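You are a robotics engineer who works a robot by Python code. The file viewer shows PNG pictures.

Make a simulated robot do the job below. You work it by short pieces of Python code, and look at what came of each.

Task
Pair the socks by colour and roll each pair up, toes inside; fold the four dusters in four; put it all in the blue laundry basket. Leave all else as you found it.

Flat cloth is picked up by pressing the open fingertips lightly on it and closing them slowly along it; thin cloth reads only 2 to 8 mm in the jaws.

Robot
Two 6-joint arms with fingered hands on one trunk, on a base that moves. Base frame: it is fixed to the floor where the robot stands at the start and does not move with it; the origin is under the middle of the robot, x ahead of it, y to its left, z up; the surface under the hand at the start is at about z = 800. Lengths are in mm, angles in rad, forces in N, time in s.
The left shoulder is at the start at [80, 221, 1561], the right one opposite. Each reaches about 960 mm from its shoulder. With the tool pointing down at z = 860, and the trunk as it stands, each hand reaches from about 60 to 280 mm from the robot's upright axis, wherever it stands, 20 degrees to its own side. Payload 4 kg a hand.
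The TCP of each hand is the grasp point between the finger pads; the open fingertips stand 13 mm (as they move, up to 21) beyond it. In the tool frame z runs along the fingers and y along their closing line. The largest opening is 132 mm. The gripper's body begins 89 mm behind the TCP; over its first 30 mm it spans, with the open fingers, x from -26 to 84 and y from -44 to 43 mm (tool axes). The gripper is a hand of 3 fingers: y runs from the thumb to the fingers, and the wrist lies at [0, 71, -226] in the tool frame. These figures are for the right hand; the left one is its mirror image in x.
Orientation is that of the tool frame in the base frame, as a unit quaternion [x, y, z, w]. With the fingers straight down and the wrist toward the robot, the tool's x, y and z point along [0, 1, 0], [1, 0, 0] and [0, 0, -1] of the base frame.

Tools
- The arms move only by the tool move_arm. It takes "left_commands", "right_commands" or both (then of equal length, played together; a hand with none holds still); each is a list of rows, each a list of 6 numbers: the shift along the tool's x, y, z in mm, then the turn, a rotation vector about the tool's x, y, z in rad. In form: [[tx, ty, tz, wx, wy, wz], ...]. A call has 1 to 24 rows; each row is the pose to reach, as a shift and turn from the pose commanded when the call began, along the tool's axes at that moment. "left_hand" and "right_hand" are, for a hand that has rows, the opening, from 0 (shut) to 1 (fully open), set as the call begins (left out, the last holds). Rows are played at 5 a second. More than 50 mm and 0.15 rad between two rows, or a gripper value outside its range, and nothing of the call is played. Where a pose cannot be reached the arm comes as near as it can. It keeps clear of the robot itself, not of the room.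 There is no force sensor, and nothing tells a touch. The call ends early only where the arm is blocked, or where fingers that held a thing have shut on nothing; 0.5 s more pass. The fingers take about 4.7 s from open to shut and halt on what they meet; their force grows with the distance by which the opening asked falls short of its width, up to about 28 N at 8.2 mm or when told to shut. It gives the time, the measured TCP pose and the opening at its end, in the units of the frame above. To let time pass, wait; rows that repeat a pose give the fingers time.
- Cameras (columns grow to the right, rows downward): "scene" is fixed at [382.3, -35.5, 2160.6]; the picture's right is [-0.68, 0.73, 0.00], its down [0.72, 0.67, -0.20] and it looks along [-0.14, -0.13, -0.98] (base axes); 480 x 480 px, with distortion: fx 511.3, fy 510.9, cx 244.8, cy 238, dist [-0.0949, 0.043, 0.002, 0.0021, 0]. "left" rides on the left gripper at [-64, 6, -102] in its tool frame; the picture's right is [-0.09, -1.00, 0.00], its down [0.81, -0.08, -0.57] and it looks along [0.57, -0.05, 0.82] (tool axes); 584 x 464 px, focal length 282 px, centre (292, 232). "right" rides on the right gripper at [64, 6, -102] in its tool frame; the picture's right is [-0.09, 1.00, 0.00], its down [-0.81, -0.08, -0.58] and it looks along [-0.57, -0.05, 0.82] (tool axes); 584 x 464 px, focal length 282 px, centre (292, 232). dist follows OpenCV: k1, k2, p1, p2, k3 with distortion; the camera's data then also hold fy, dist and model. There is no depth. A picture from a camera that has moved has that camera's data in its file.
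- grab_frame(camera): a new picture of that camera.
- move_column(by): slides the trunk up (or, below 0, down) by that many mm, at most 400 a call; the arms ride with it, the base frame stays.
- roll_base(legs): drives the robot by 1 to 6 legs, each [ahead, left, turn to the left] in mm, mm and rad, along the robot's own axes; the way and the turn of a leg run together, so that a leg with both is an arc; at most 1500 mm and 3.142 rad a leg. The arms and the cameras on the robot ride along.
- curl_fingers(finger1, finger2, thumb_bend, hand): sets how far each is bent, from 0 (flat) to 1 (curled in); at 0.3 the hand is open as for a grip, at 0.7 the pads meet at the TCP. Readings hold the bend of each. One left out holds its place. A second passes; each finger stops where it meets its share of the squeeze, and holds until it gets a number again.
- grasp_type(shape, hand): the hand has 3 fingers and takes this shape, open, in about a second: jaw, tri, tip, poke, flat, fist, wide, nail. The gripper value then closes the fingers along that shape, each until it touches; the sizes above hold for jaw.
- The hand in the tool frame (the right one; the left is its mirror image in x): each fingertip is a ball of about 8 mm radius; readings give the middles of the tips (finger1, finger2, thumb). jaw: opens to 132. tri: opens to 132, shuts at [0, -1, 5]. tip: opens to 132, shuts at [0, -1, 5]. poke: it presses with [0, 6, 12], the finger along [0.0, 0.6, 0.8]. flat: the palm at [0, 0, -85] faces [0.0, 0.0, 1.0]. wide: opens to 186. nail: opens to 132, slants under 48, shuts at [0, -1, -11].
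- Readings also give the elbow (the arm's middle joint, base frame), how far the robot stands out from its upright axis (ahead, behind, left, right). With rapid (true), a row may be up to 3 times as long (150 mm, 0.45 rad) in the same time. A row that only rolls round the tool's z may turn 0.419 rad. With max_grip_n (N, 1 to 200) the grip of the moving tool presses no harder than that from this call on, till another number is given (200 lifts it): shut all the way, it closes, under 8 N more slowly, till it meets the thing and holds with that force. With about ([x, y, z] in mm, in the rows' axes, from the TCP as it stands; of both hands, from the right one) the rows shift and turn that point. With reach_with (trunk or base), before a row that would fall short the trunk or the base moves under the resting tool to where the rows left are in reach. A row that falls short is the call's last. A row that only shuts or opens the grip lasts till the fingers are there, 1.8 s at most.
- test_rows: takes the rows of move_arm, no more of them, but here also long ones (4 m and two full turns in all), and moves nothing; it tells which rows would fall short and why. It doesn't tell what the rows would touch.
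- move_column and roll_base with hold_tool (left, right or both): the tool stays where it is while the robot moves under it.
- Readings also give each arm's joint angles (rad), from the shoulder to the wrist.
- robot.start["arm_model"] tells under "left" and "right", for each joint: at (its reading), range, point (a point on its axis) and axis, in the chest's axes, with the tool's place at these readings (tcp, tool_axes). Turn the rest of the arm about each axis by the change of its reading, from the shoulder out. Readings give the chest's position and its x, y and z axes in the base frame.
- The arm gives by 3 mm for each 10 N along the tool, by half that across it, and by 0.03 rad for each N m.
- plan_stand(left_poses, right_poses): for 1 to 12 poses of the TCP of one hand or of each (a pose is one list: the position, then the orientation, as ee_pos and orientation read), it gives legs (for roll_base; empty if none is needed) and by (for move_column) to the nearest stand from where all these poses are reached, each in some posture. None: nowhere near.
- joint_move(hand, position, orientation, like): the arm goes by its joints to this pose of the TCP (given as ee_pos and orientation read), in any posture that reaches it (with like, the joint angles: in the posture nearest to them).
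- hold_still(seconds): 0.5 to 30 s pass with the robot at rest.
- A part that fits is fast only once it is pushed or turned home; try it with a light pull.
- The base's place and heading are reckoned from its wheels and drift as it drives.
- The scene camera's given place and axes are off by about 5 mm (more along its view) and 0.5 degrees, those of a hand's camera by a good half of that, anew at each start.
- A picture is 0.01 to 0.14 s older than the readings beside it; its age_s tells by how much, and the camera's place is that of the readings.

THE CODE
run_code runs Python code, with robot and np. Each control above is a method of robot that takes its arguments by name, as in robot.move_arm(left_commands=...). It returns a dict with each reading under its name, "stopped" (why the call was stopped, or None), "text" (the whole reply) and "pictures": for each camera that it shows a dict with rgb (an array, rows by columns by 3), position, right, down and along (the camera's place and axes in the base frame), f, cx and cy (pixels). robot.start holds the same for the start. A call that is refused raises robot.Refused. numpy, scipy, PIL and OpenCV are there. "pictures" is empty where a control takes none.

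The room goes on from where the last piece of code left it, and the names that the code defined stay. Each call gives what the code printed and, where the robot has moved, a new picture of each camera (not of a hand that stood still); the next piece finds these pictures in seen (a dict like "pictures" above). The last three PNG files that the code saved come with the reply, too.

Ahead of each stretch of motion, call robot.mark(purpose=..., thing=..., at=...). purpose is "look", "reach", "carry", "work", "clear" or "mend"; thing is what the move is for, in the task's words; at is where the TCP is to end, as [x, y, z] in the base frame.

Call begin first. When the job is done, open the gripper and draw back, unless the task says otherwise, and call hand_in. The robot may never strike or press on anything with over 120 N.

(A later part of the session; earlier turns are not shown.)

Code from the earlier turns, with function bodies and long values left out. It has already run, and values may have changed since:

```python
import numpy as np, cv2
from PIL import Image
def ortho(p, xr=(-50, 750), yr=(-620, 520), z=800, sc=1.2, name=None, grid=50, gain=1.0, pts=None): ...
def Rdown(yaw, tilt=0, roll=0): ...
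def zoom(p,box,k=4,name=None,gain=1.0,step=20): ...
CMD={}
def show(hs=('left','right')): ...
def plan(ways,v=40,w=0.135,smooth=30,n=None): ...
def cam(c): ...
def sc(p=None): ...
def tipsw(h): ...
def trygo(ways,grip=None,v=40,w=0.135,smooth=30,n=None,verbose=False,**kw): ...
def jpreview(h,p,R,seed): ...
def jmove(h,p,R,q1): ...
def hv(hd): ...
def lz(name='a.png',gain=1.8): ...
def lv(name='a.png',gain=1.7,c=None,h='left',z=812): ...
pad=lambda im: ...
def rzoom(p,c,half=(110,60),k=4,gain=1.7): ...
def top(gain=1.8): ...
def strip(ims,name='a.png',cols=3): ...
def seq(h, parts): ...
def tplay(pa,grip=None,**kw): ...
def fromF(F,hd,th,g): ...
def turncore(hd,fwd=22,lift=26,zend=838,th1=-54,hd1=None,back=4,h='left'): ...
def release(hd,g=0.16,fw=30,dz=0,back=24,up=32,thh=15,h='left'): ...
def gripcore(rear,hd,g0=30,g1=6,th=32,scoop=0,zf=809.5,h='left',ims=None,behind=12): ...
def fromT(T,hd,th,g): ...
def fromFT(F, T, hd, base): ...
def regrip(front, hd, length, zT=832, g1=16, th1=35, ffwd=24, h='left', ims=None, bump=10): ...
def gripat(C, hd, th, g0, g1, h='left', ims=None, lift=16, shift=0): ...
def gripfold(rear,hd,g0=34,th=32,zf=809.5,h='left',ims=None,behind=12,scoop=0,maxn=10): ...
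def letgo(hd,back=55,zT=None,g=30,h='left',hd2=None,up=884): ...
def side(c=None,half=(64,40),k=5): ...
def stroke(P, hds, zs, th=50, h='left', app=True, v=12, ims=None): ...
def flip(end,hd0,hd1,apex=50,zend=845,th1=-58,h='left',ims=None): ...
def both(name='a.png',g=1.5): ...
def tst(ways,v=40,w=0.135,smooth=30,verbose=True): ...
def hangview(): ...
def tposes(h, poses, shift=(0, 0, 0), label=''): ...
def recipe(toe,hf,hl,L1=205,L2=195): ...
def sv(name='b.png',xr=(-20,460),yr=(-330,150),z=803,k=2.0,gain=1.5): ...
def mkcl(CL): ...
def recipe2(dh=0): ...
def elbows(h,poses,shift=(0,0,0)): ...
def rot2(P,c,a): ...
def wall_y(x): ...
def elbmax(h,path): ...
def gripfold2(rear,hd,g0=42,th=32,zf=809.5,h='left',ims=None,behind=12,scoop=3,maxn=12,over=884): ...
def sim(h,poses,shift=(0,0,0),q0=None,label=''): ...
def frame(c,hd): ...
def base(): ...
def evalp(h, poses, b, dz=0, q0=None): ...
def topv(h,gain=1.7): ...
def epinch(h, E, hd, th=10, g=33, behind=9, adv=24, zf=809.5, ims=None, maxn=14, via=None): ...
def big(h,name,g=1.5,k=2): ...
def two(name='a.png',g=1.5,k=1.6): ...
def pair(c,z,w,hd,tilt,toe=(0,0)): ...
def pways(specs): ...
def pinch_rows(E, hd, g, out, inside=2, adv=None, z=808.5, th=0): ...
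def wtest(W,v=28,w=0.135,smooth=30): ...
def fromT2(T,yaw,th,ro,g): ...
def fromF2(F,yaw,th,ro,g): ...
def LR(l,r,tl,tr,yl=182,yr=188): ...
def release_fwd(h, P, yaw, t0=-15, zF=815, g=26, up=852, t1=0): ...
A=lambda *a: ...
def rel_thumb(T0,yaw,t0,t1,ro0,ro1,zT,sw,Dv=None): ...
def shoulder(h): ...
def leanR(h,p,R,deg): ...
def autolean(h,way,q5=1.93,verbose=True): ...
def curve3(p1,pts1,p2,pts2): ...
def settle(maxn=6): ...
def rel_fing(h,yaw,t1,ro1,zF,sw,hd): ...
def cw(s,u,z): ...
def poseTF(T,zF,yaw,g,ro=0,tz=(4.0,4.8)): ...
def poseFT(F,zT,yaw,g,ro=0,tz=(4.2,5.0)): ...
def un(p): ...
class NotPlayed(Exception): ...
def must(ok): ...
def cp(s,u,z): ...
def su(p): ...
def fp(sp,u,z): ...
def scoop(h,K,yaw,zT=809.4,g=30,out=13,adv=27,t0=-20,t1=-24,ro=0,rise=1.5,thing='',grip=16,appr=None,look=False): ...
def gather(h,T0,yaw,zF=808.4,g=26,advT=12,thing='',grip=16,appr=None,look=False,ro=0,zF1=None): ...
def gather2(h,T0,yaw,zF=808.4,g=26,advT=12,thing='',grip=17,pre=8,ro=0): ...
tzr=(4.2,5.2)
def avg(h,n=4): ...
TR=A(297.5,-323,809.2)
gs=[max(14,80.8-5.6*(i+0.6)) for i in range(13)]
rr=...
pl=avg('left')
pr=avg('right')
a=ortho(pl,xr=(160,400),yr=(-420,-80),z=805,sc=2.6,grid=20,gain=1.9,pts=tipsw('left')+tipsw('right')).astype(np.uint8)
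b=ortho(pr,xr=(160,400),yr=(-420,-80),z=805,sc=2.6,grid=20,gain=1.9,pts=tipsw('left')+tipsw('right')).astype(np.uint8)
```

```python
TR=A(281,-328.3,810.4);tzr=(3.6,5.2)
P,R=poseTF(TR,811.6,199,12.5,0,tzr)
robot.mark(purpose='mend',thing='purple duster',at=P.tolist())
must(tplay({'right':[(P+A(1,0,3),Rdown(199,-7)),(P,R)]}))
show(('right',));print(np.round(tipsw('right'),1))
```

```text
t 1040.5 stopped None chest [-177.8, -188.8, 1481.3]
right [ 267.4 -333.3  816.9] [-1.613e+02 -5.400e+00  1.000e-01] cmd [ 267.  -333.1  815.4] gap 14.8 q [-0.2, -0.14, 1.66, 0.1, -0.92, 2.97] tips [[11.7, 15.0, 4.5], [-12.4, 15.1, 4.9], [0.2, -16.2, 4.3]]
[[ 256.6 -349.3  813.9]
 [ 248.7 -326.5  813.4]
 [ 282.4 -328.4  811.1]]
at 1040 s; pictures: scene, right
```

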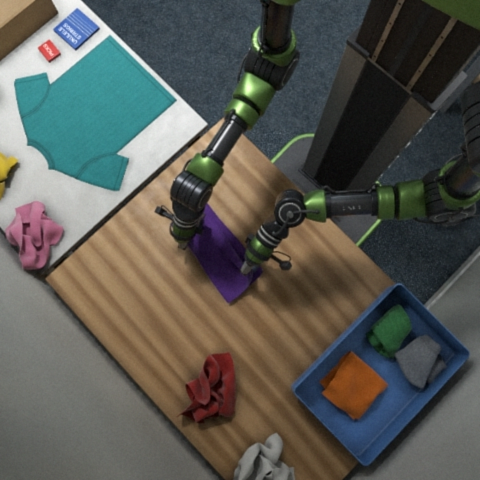

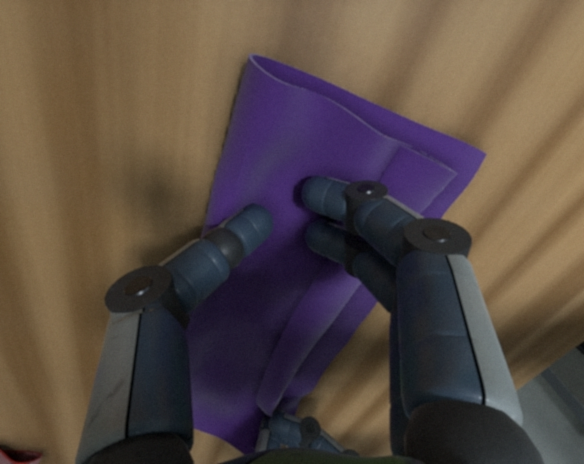

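```python
TR=A(282,-328.3,809.6)
def tzg(g): k=np.clip((g-15)/40,0,1);return (4.3-0.6*k,4.7+0.4*k)
gs=[min(56,14.8+5.6*(i+0.8)) for i in range(8)]
rr=[poseTF(TR,810.5,199,g,0,tzg(g)) for g in gs]
robot.mark(purpose='mend',thing='purple duster',at=rr[-1][0].tolist())
must(tplay({'right':rr},{'right':56/132}))
show(('right',));print(np.round(tipsw('right'),1))
two('g.png',2.0,1.4)
```

```text
t 1042.7 stopped None chest [-178.0, -189.0, 1481.3]
right [ 247.4 -340.2  815.2] [-161.3   -2.     0. ] cmd [ 247.1 -340.3  814.5] gap 30.5 q [-0.18, -0.22, 1.72, 0.13, -0.84, 2.93] tips [[11.0, 18.0, 4.0], [-12.4, 19.1, 4.1], [-0.1, -26.5, 4.2]]
[[ 233.8 -356.4  811.8]
 [ 225.2 -334.6  811.8]
 [ 272.3 -331.7  810.1]]
at 1043 s; pictures: scene, right, g.png
```

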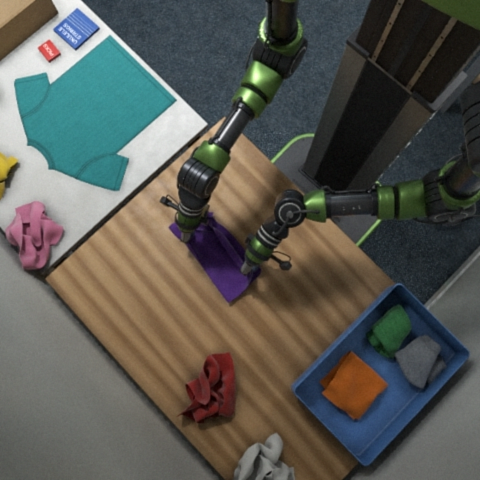

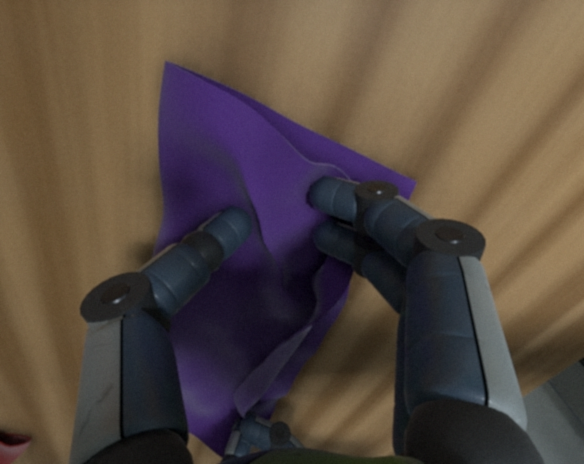

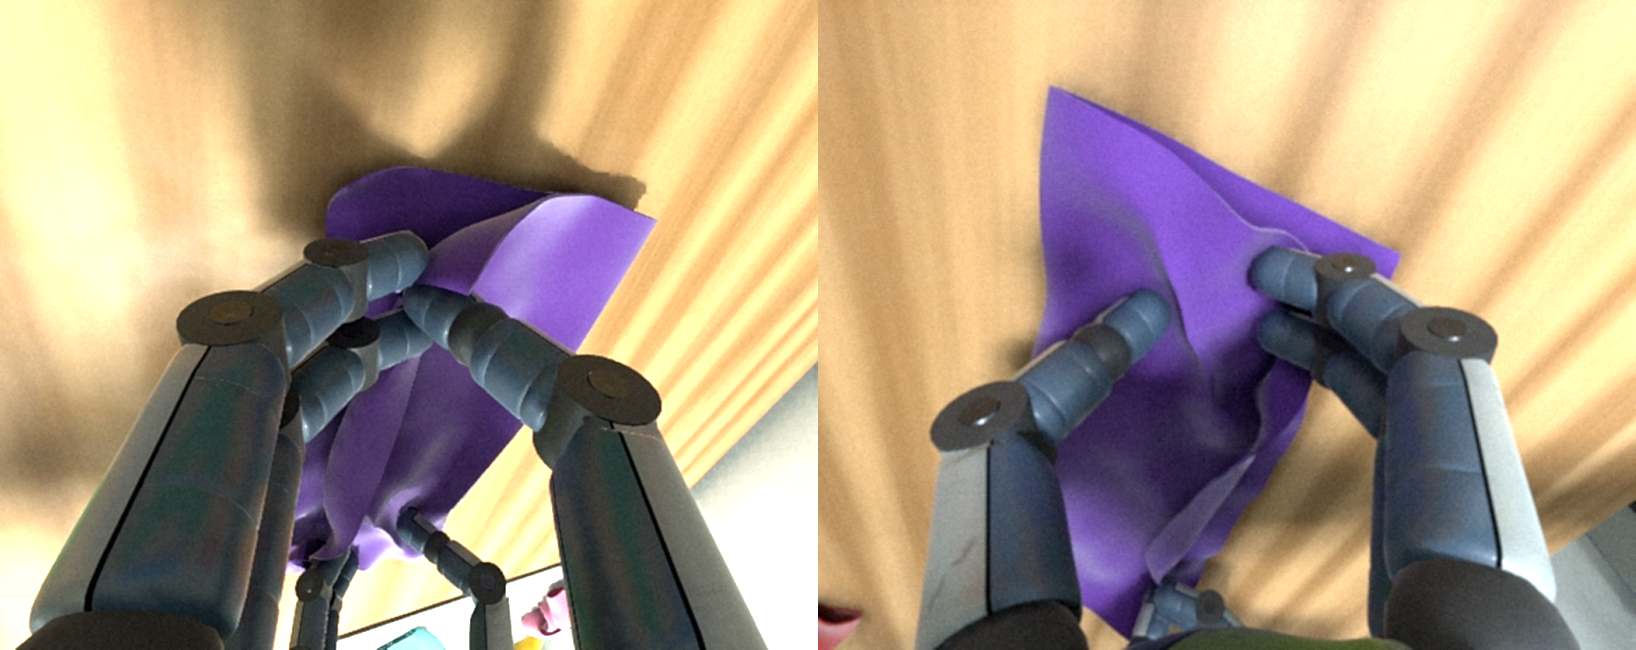

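```python
pl=avg('left');pr=avg('right')
a=zoom(pr,(150,50,430,440),3,gain=2.6,step=20)
b=zoom(pl,(200,250,340,430),6,gain=2.8,step=20)
strip([a,b],'h.png',2)
sv('b.png',xr=(130,400),yr=(-420,-60),k=3,gain=1.9)
```

```text
at 1043 s; pictures: h.png, b.png
```

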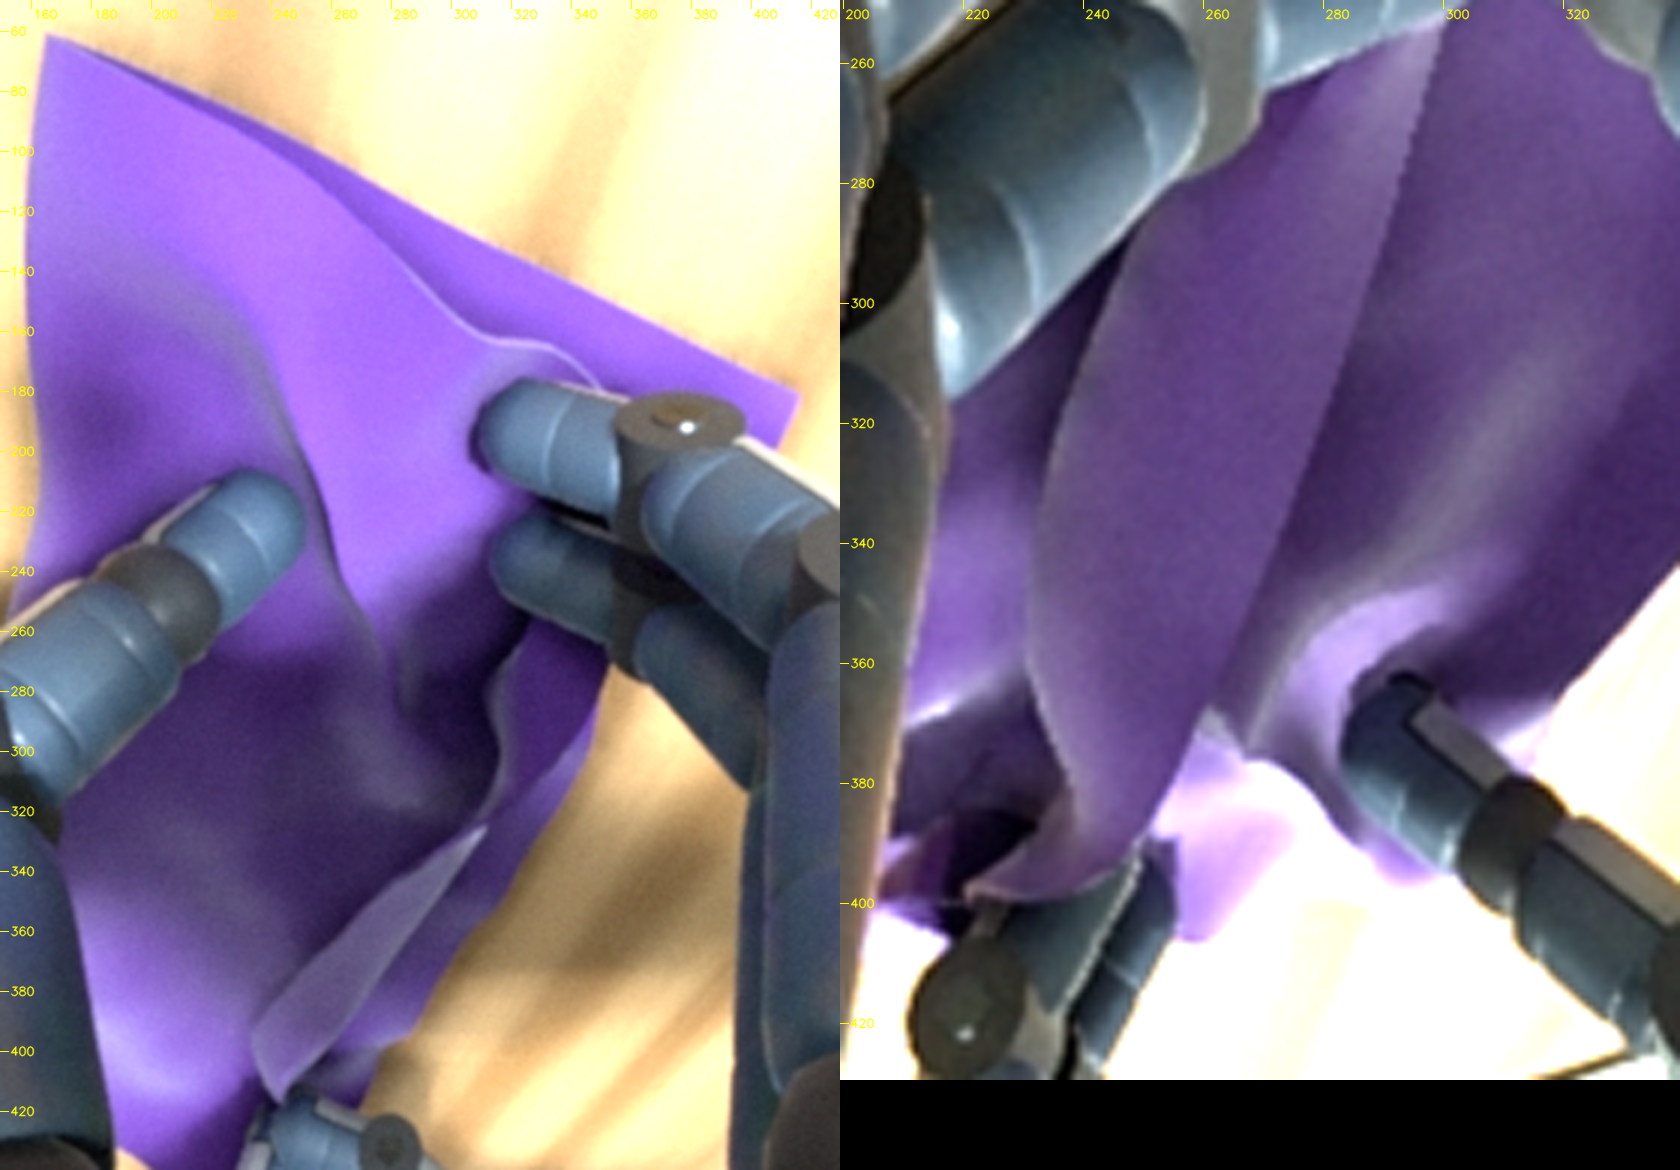

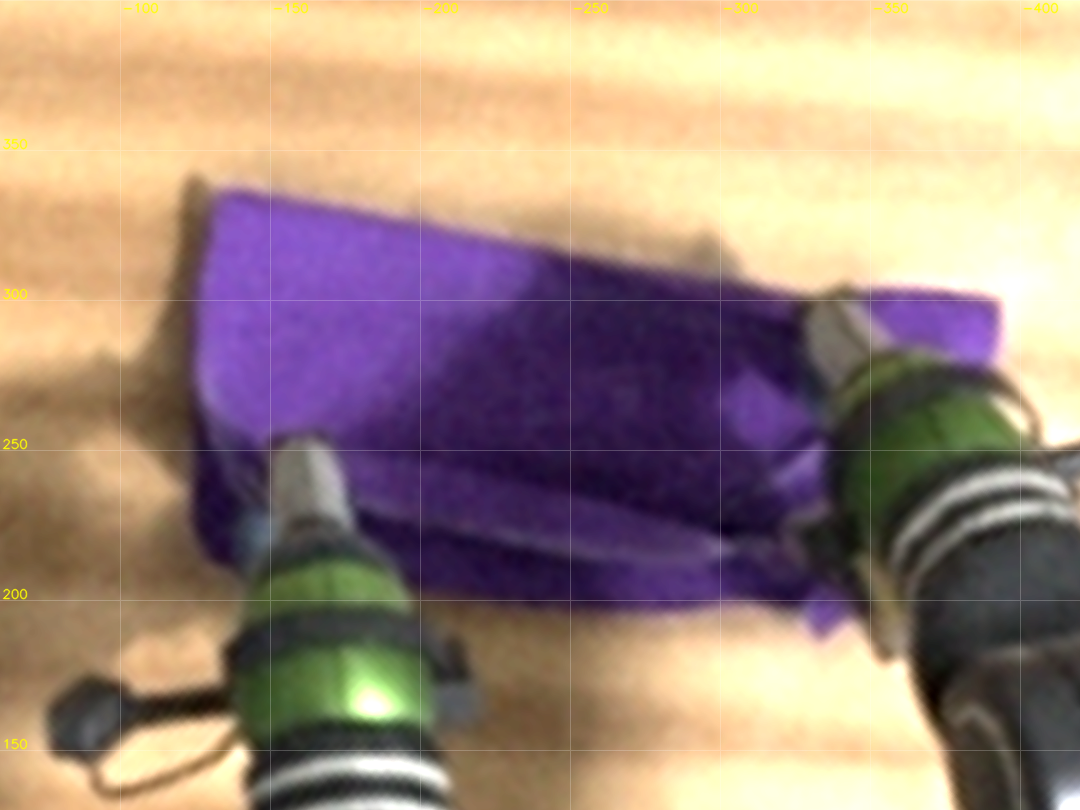

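```python
TR=A(282,-328.3,809.8)
gs=[56,56,56,58,63,68.5,74,78,78]
zs=[813.5,814,813.5,813,812.8,812.6,812.4,812.2,811.5]
rr=[poseTF(TR,z,199,g,0,tzg(g)) for g,z in zip(gs,zs)]
robot.mark(purpose='mend',thing='purple duster',at=rr[-1][0].tolist())
must(tplay({'right':rr},{'right':78/132}))
show(('right',));print(np.round(tipsw('right'),1))
two('g.png',2.0,1.4)
```

```text
t 1045.1 stopped None chest [-178.3, -189.1, 1481.3]
right [ 236.5 -343.7  815.7] [-1.613e+02 -1.700e+00  1.000e-01] cmd [ 236.8 -343.9  815.1] gap 78.8 q [-0.17, -0.26, 1.75, 0.13, -0.83, 2.92] tips [[12.6, 45.9, 5.1], [-12.3, 46.4, 4.8], [0.6, -50.0, 4.0]]
[[ 196.9 -370.4  812. ]
 [ 188.5 -347.   812.3]
 [ 283.9 -328.3  810.2]]
at 1045 s; pictures: scene, right, g.png
```

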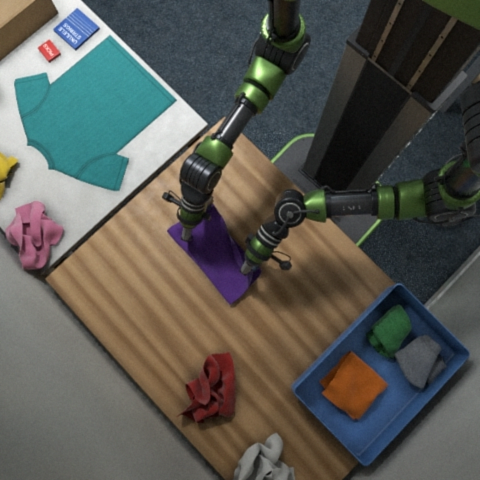

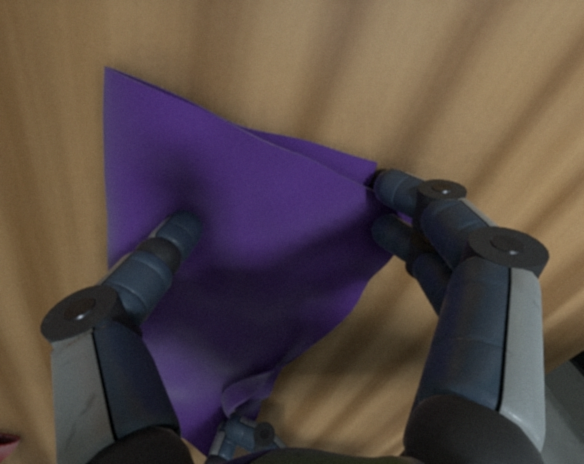

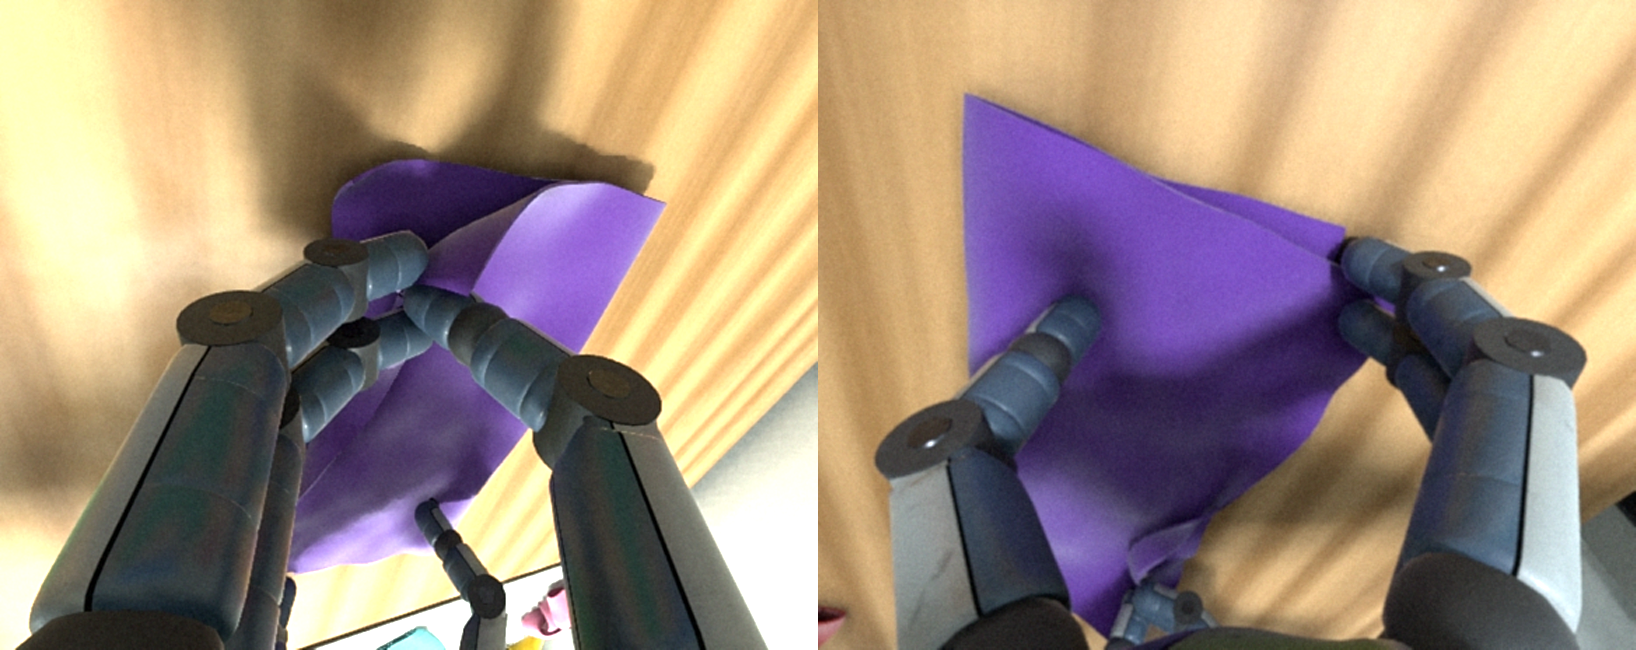

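```python
rl=plan({'left':[(A(243,-156,836),Rdown(184,10)),(A(252,-158,840),Rdown(184,0))]},n=8,smooth=10)['left']
robot.mark(purpose='clear',thing='purple duster',at=rl[-1][0].tolist())
must(tplay({'left':rl},{'left':46/132}))
show(('left',));print(np.round(tipsw('left'),1))
two('g.png',2.0,1.4)
pl=avg('left')
ortho(pl,xr=(160,400),yr=(-420,-80),z=805,sc=2.6,grid=20,gain=1.9,pts=tipsw('left')+tipsw('right'),name='c.png');
```

```text
t 1047.3 stopped None chest [-177.7, -189.1, 1481.3]
left [ 251.6 -158.7  840.8] [-176.3   -0.     0.6] cmd [ 252. -158.  840.] gap 45.8 q [-0.6, -0.11, 1.68, -0.48, -1.04, -2.34] tips [[-12.1, 32.3, 4.7], [11.8, 30.9, 6.1], [0.7, -32.6, 4.0]]
[[ 218.6 -148.8  836. ]
 [ 221.5 -172.6  834.8]
 [ 284.2 -157.3  836.8]]
at 1047 s; pictures: scene, left, g.png, c.png
```

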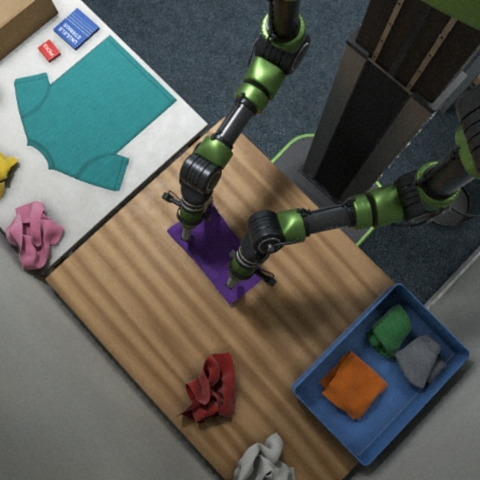

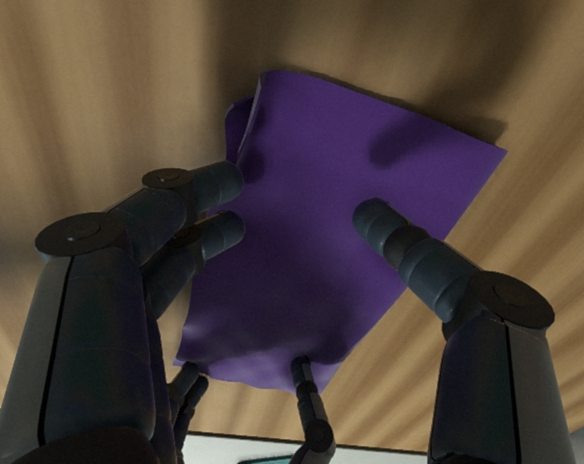

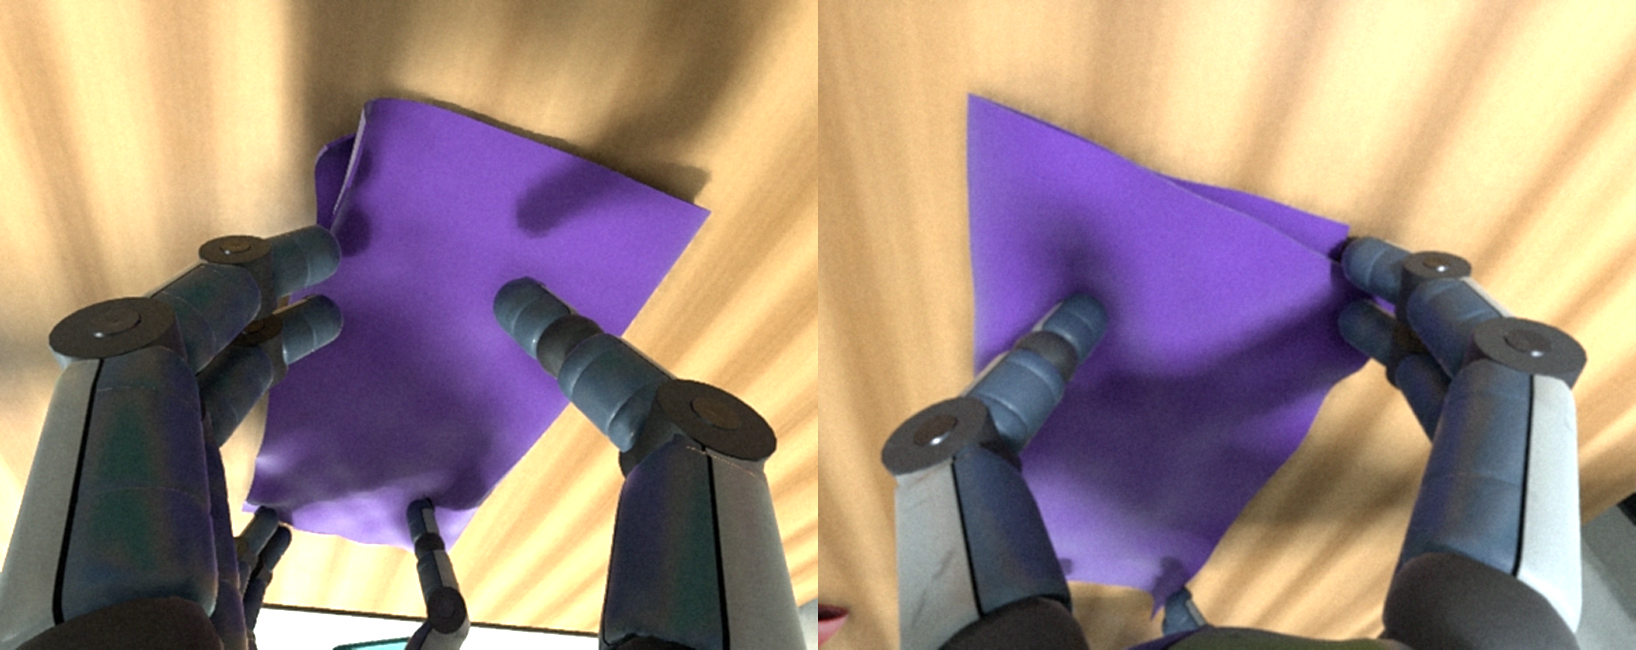

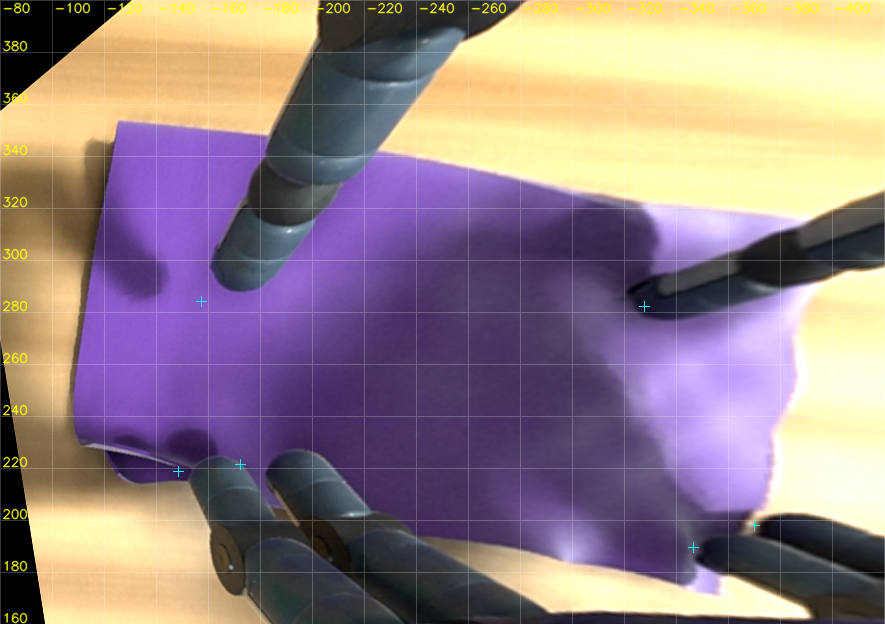

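```python
pl=avg('left');pr=avg('right')
a=zoom(pl,(170,55,330,260),5,gain=3.0,step=20)
b=zoom(pr,(170,370,320,464),7,gain=2.8,step=20)
strip([a,b],'h.png',2)
sv('b.png',xr=(130,400),yr=(-420,-60),k=3,gain=1.9)
```

```text
at 1047 s; pictures: b.png
```

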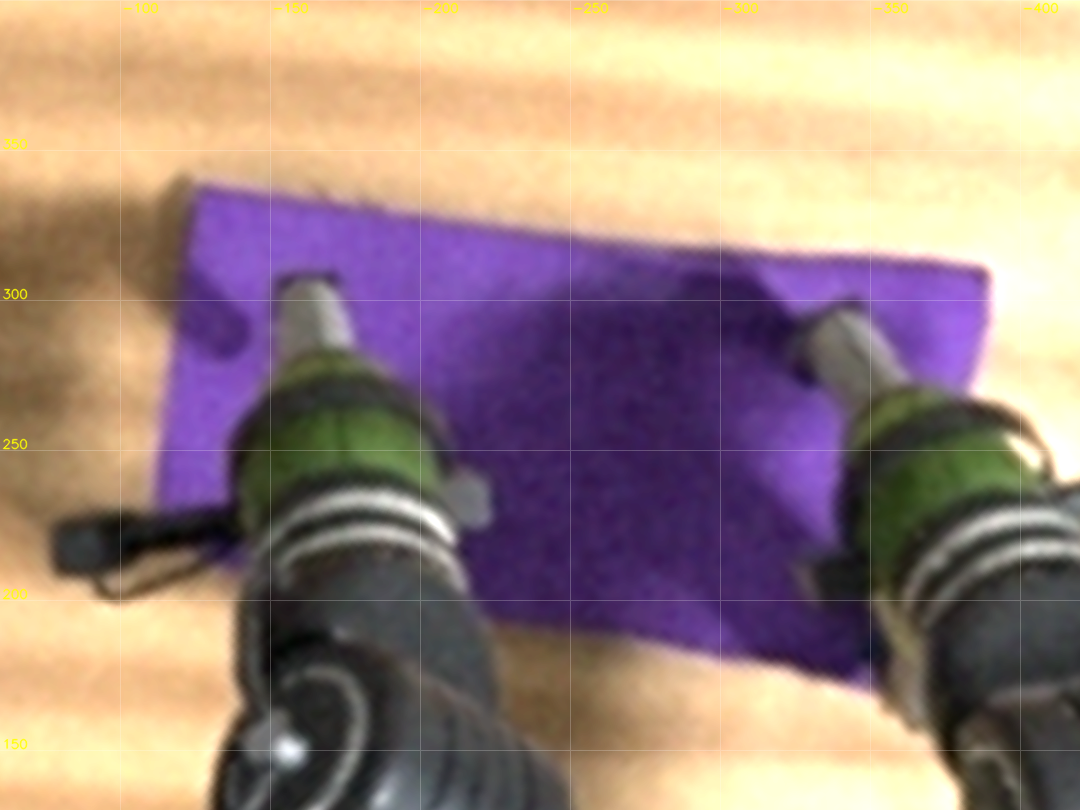

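View /workdir/runs/start0/h.png

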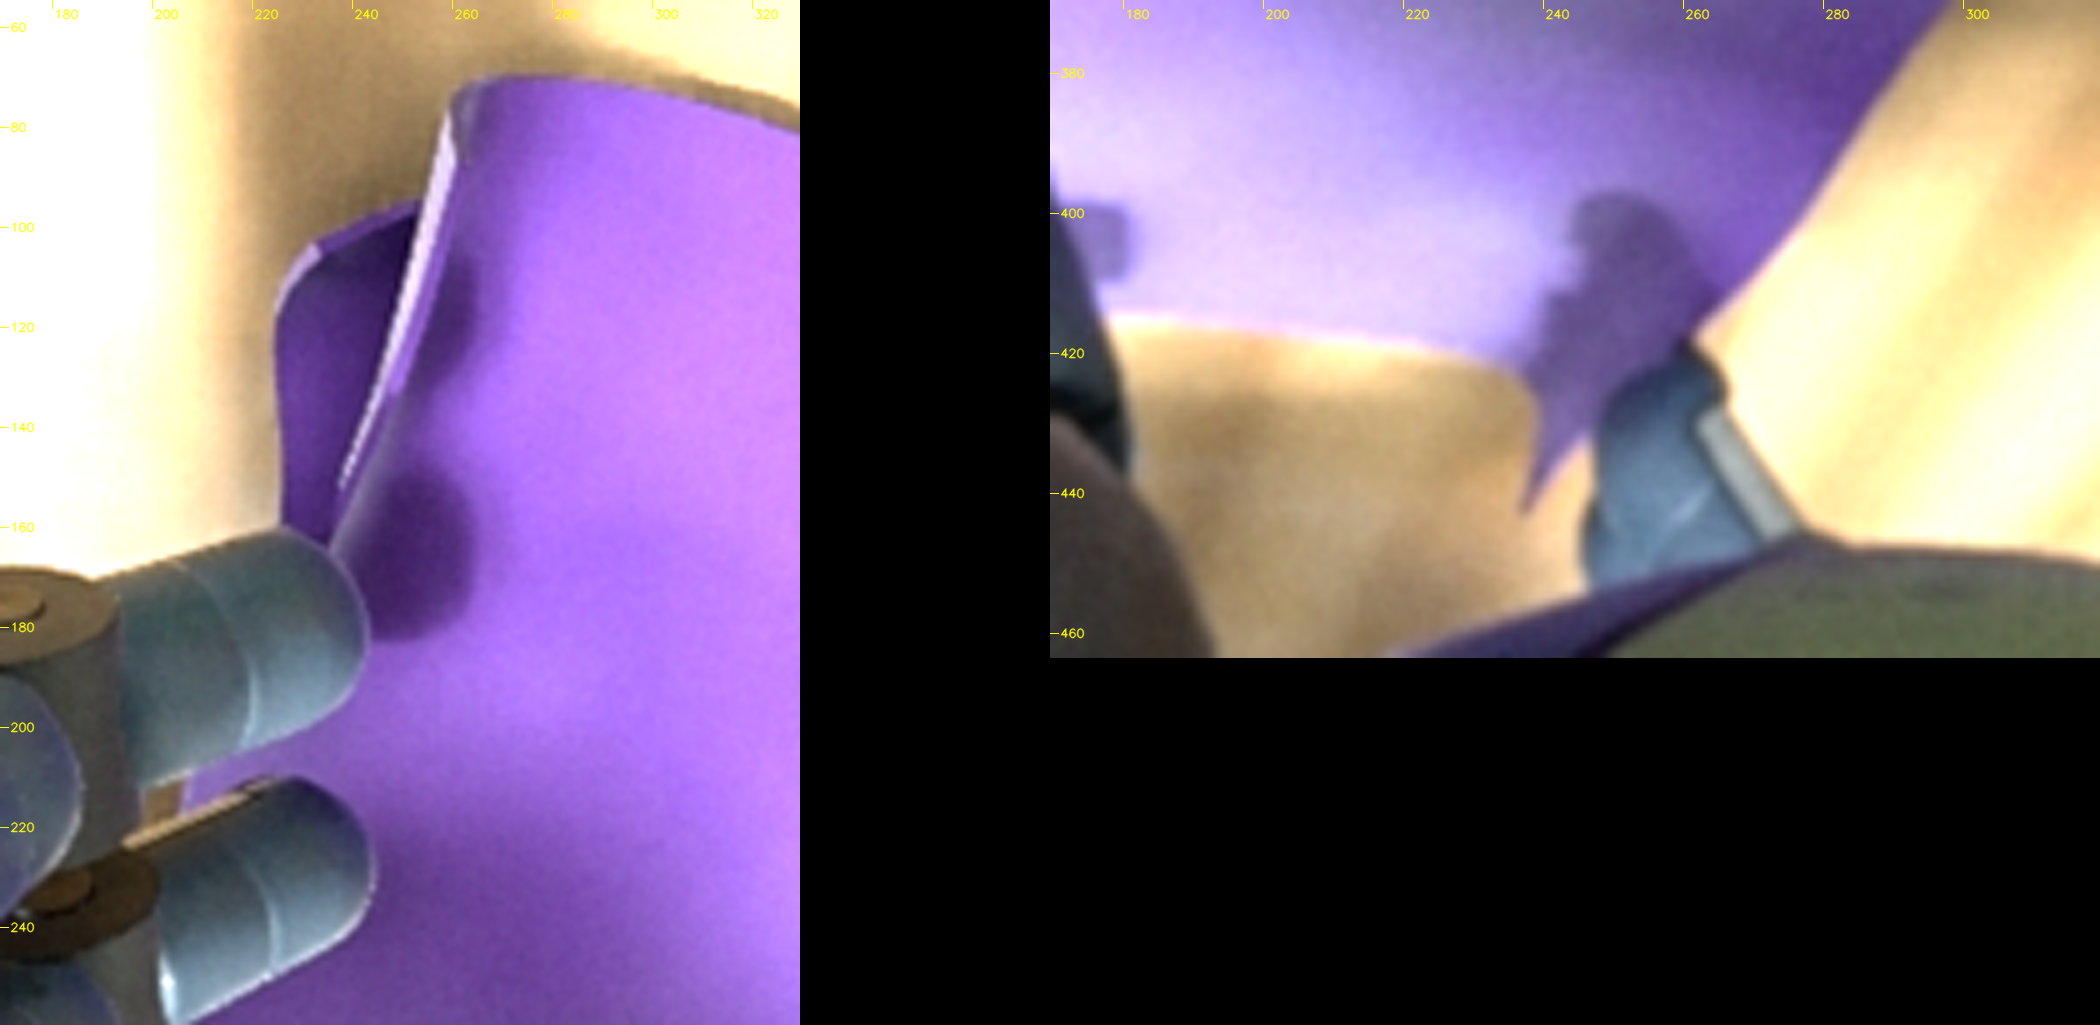

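```python
g=46
pts=[((262,-138,822),-4),((243,-129,814.5),-6),((226,-125,813.2),-6),((216,-123,812.0),-6)]
way=[fromT2(A(*p),180,t,0,g) for p,t in pts]
rows=seq('left',[('way',way,dict(v=13,smooth=8)),('rows',[fromT2(A(215,-123,809.8),180,-6,0,g)]*2+[fromT2(A(215,-123,816),180,-6,0,g)]),('way',[fromT2(A(222,-112,845),186,-6,0,g),fromT2(A(235,-85,875),205,-8,0,g)],dict(v=25,smooth=15))])
robot.mark(purpose='work',thing='purple duster',at=way[-1][0].tolist())
must(tplay({'left':rows}))
show(('left',))
two('g.png',2.0,1.4)
```

```text
t 1051.0 stopped None chest [-178.1, -189.0, 1481.3]
left [206.8 -97.8 883.5] [-155.1   -8.3    0.5] cmd [206.8 -98.2 883.4] gap 45.8 q [-0.48, -0.2, 1.92, -0.44, -1.37, -2.2] tips [[-12.1, 32.3, 4.7], [11.8, 30.9, 6.1], [0.7, -32.6, 4.0]]
at 1051 s; pictures: scene, left, g.png
```

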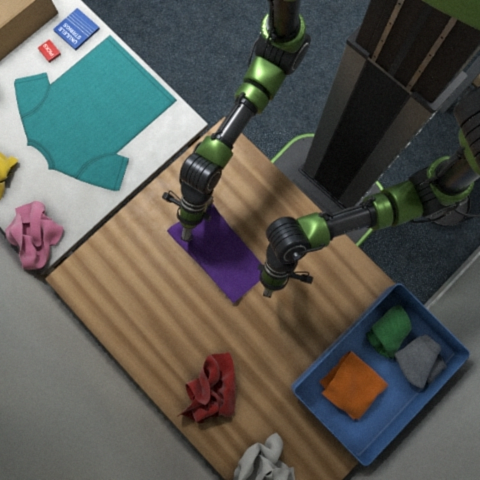

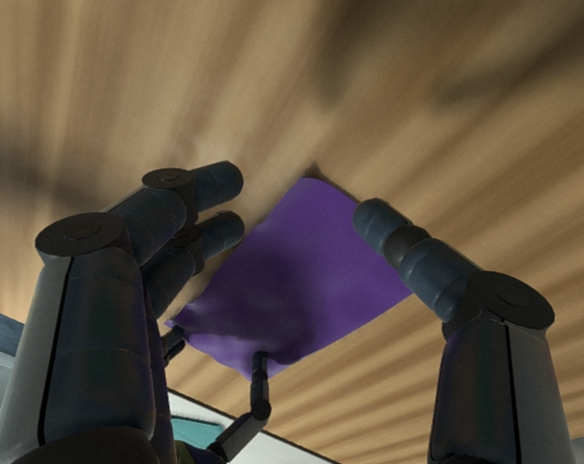

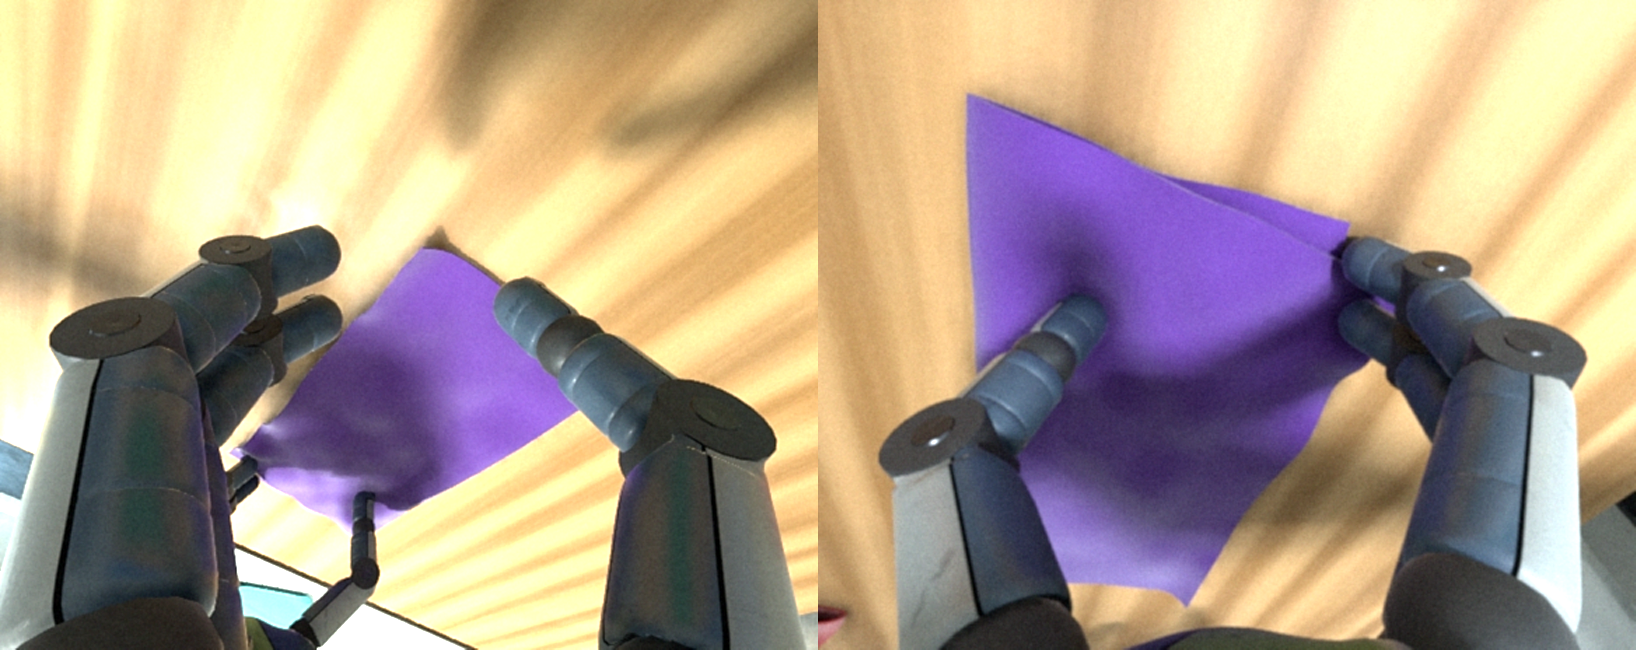

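```python
pl=avg('left');pr=avg('right')
a=ortho(pl,xr=(150,380),yr=(-420,-70),z=805,sc=2.6,grid=20,gain=1.7).astype(np.uint8)
b=ortho(sc(),xr=(150,380),yr=(-420,-70),z=805,sc=2.6,grid=20,gain=1.7).astype(np.uint8)
c=ortho(pr,xr=(150,380),yr=(-420,-70),z=805,sc=2.6,grid=20,gain=1.7).astype(np.uint8)
strip([a,b,c],'c.png',2)
```

```text
at 1051 s; pictures: c.png
```

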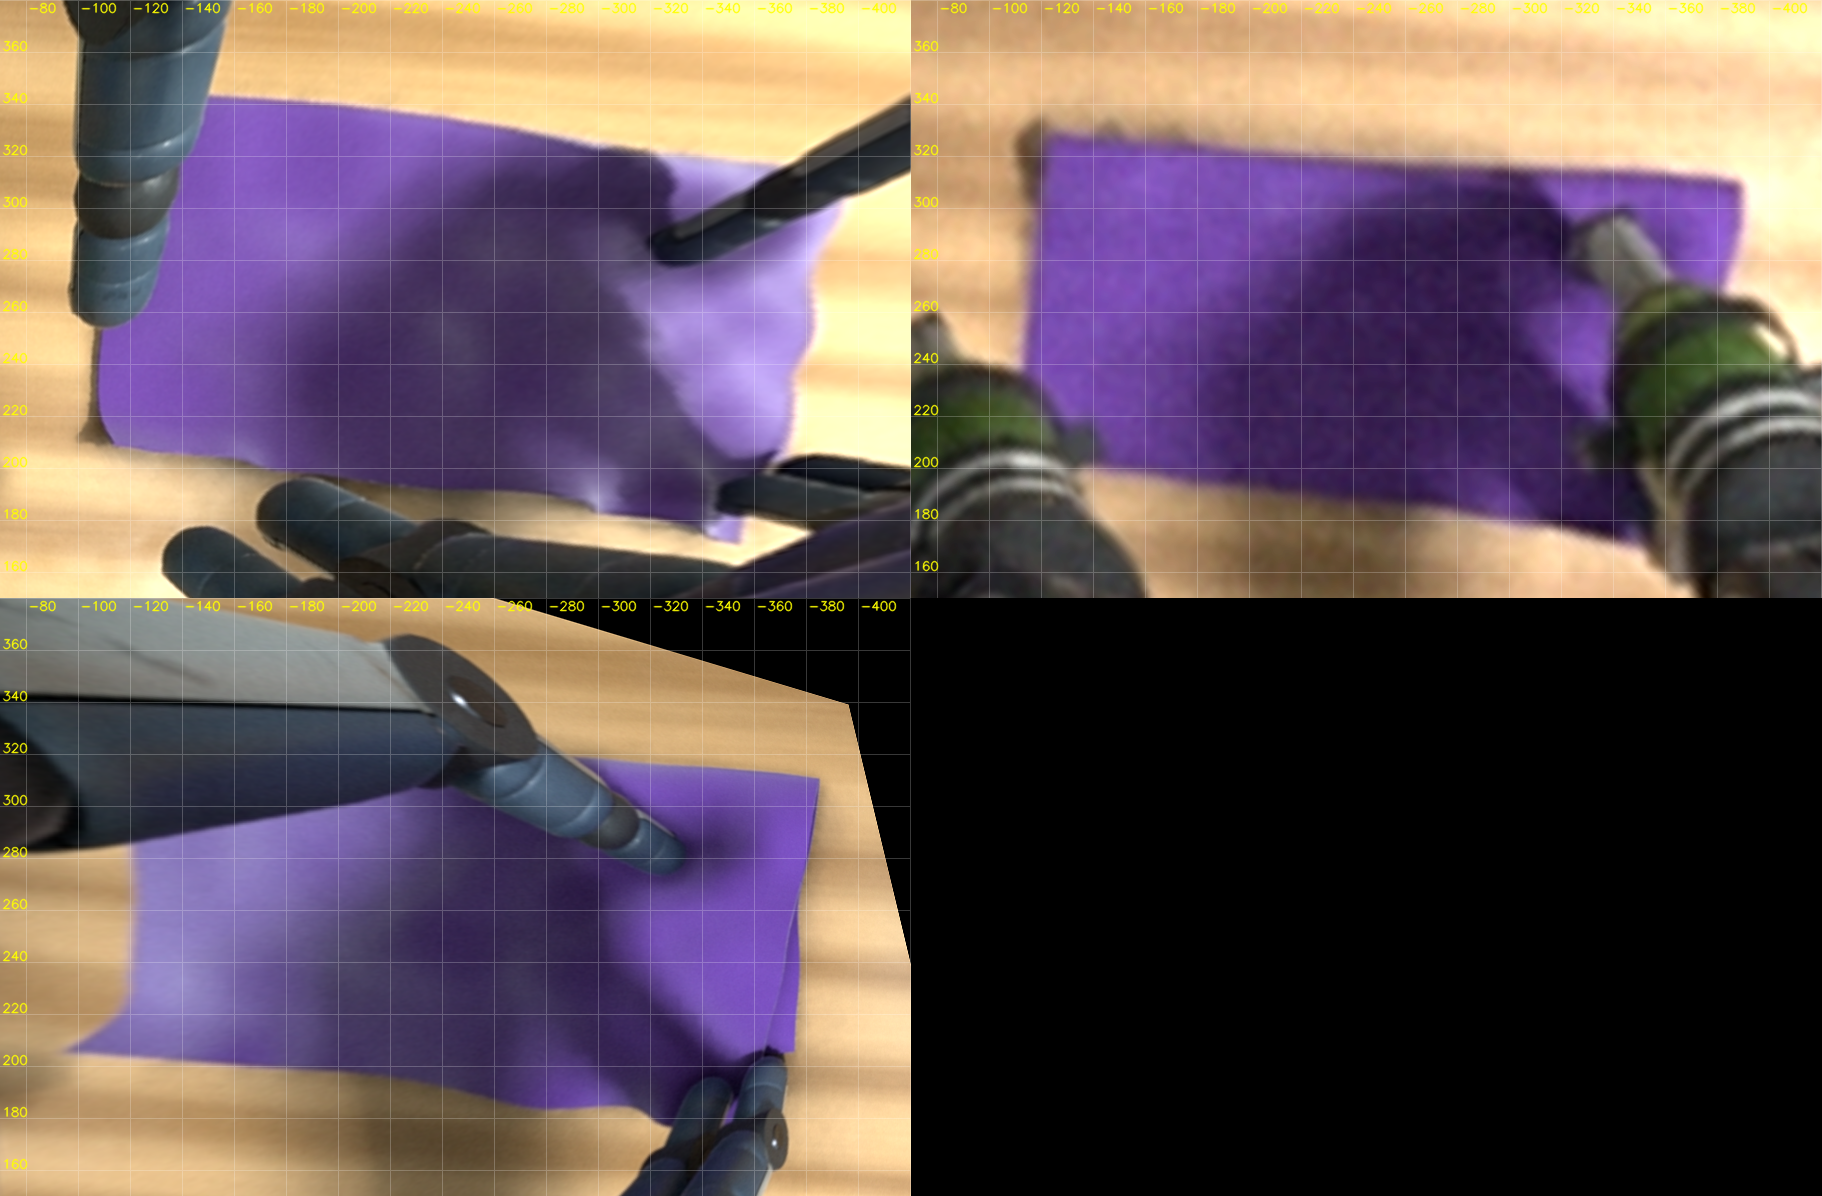

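```python
p0,R0=CMD['right']
WR=[(p0+A(0,0,25),R0),(A(275,-290,868),Rdown(215,0)),(A(312,-190,868),Rdown(242,2)),(A(316,-140,862),Rdown(258,2))]
WL=[(A(205,-80,878),Rdown(225,-14,6)),(A(212,-72,862),Rdown(250,-22,13)),(A(222,-84,846),Rdown(266,-27,18))]
print(wtest({'left':WL,'right':WR},v=35))
```

```text
left n 11 err 0.2@0 margin 0.57 dq 0.14 step 8 0.123 zmin 846 wrist xmax 178 ymax -39 zmin 1069 qend [-0.29, -0.3, 1.86, -0.3, -1.38, -1.14]
right n 11 err 0.3@10 margin 0.08 dq 0.09 step 28 0.111 zmin 832 wrist xmax 299 ymax -217 zmin 1060 qend [-0.45, 0.18, 1.4, 0.62, -1.16, 2.1]
    ['every row is in reach'] (293, array([-172.,   55., 1112.]))
True
at 1051 s; pictures: scene
```

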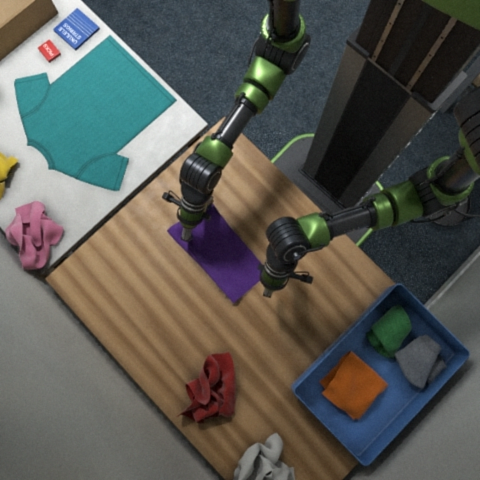

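```python
robot.mark(purpose='clear',thing='purple duster',at=(p0+A(0,0,20)).tolist())
must(tplay({'right':[(p0+A(0,0,8),R0),(p0+A(0,0,20),R0)]}))
robot.mark(purpose='reach',thing='purple duster',at=WR[-1][0].tolist())
must(trygo({'left':WL,'right':[(A(250,-330,856),Rdown(204,-1))]+WR[1:]},{'right':38/132,'left':50/132},v=35))
show()
two('g.png',2.0,1.4)
```

```text
t 1055.5 stopped None chest [-177.1, -188.3, 1481.2]
left [222.1 -83.6 845.8] [-93.9 -27.6  17.7] cmd [222. -84. 846.] gap 49.2 q [-0.28, -0.31, 1.87, -0.29, -1.38, -1.15] tips [[-11.7, 32.9, 5.1], [11.0, 34.0, 5.8], [0.4, -34.2, 4.0]]
right [ 316.3 -140.5  862.3] [-1.023e+02  2.100e+00 -1.000e-01] cmd [ 316. -140.  862.] gap 36.5 q [-0.45, 0.17, 1.42, 0.61, -1.16, 2.11] tips [[12.3, 27.2, 5.5], [-12.0, 27.3, 7.1], [-0.5, -27.9, 4.3]]
at 1055 s; pictures: scene, right, left, g.png
```

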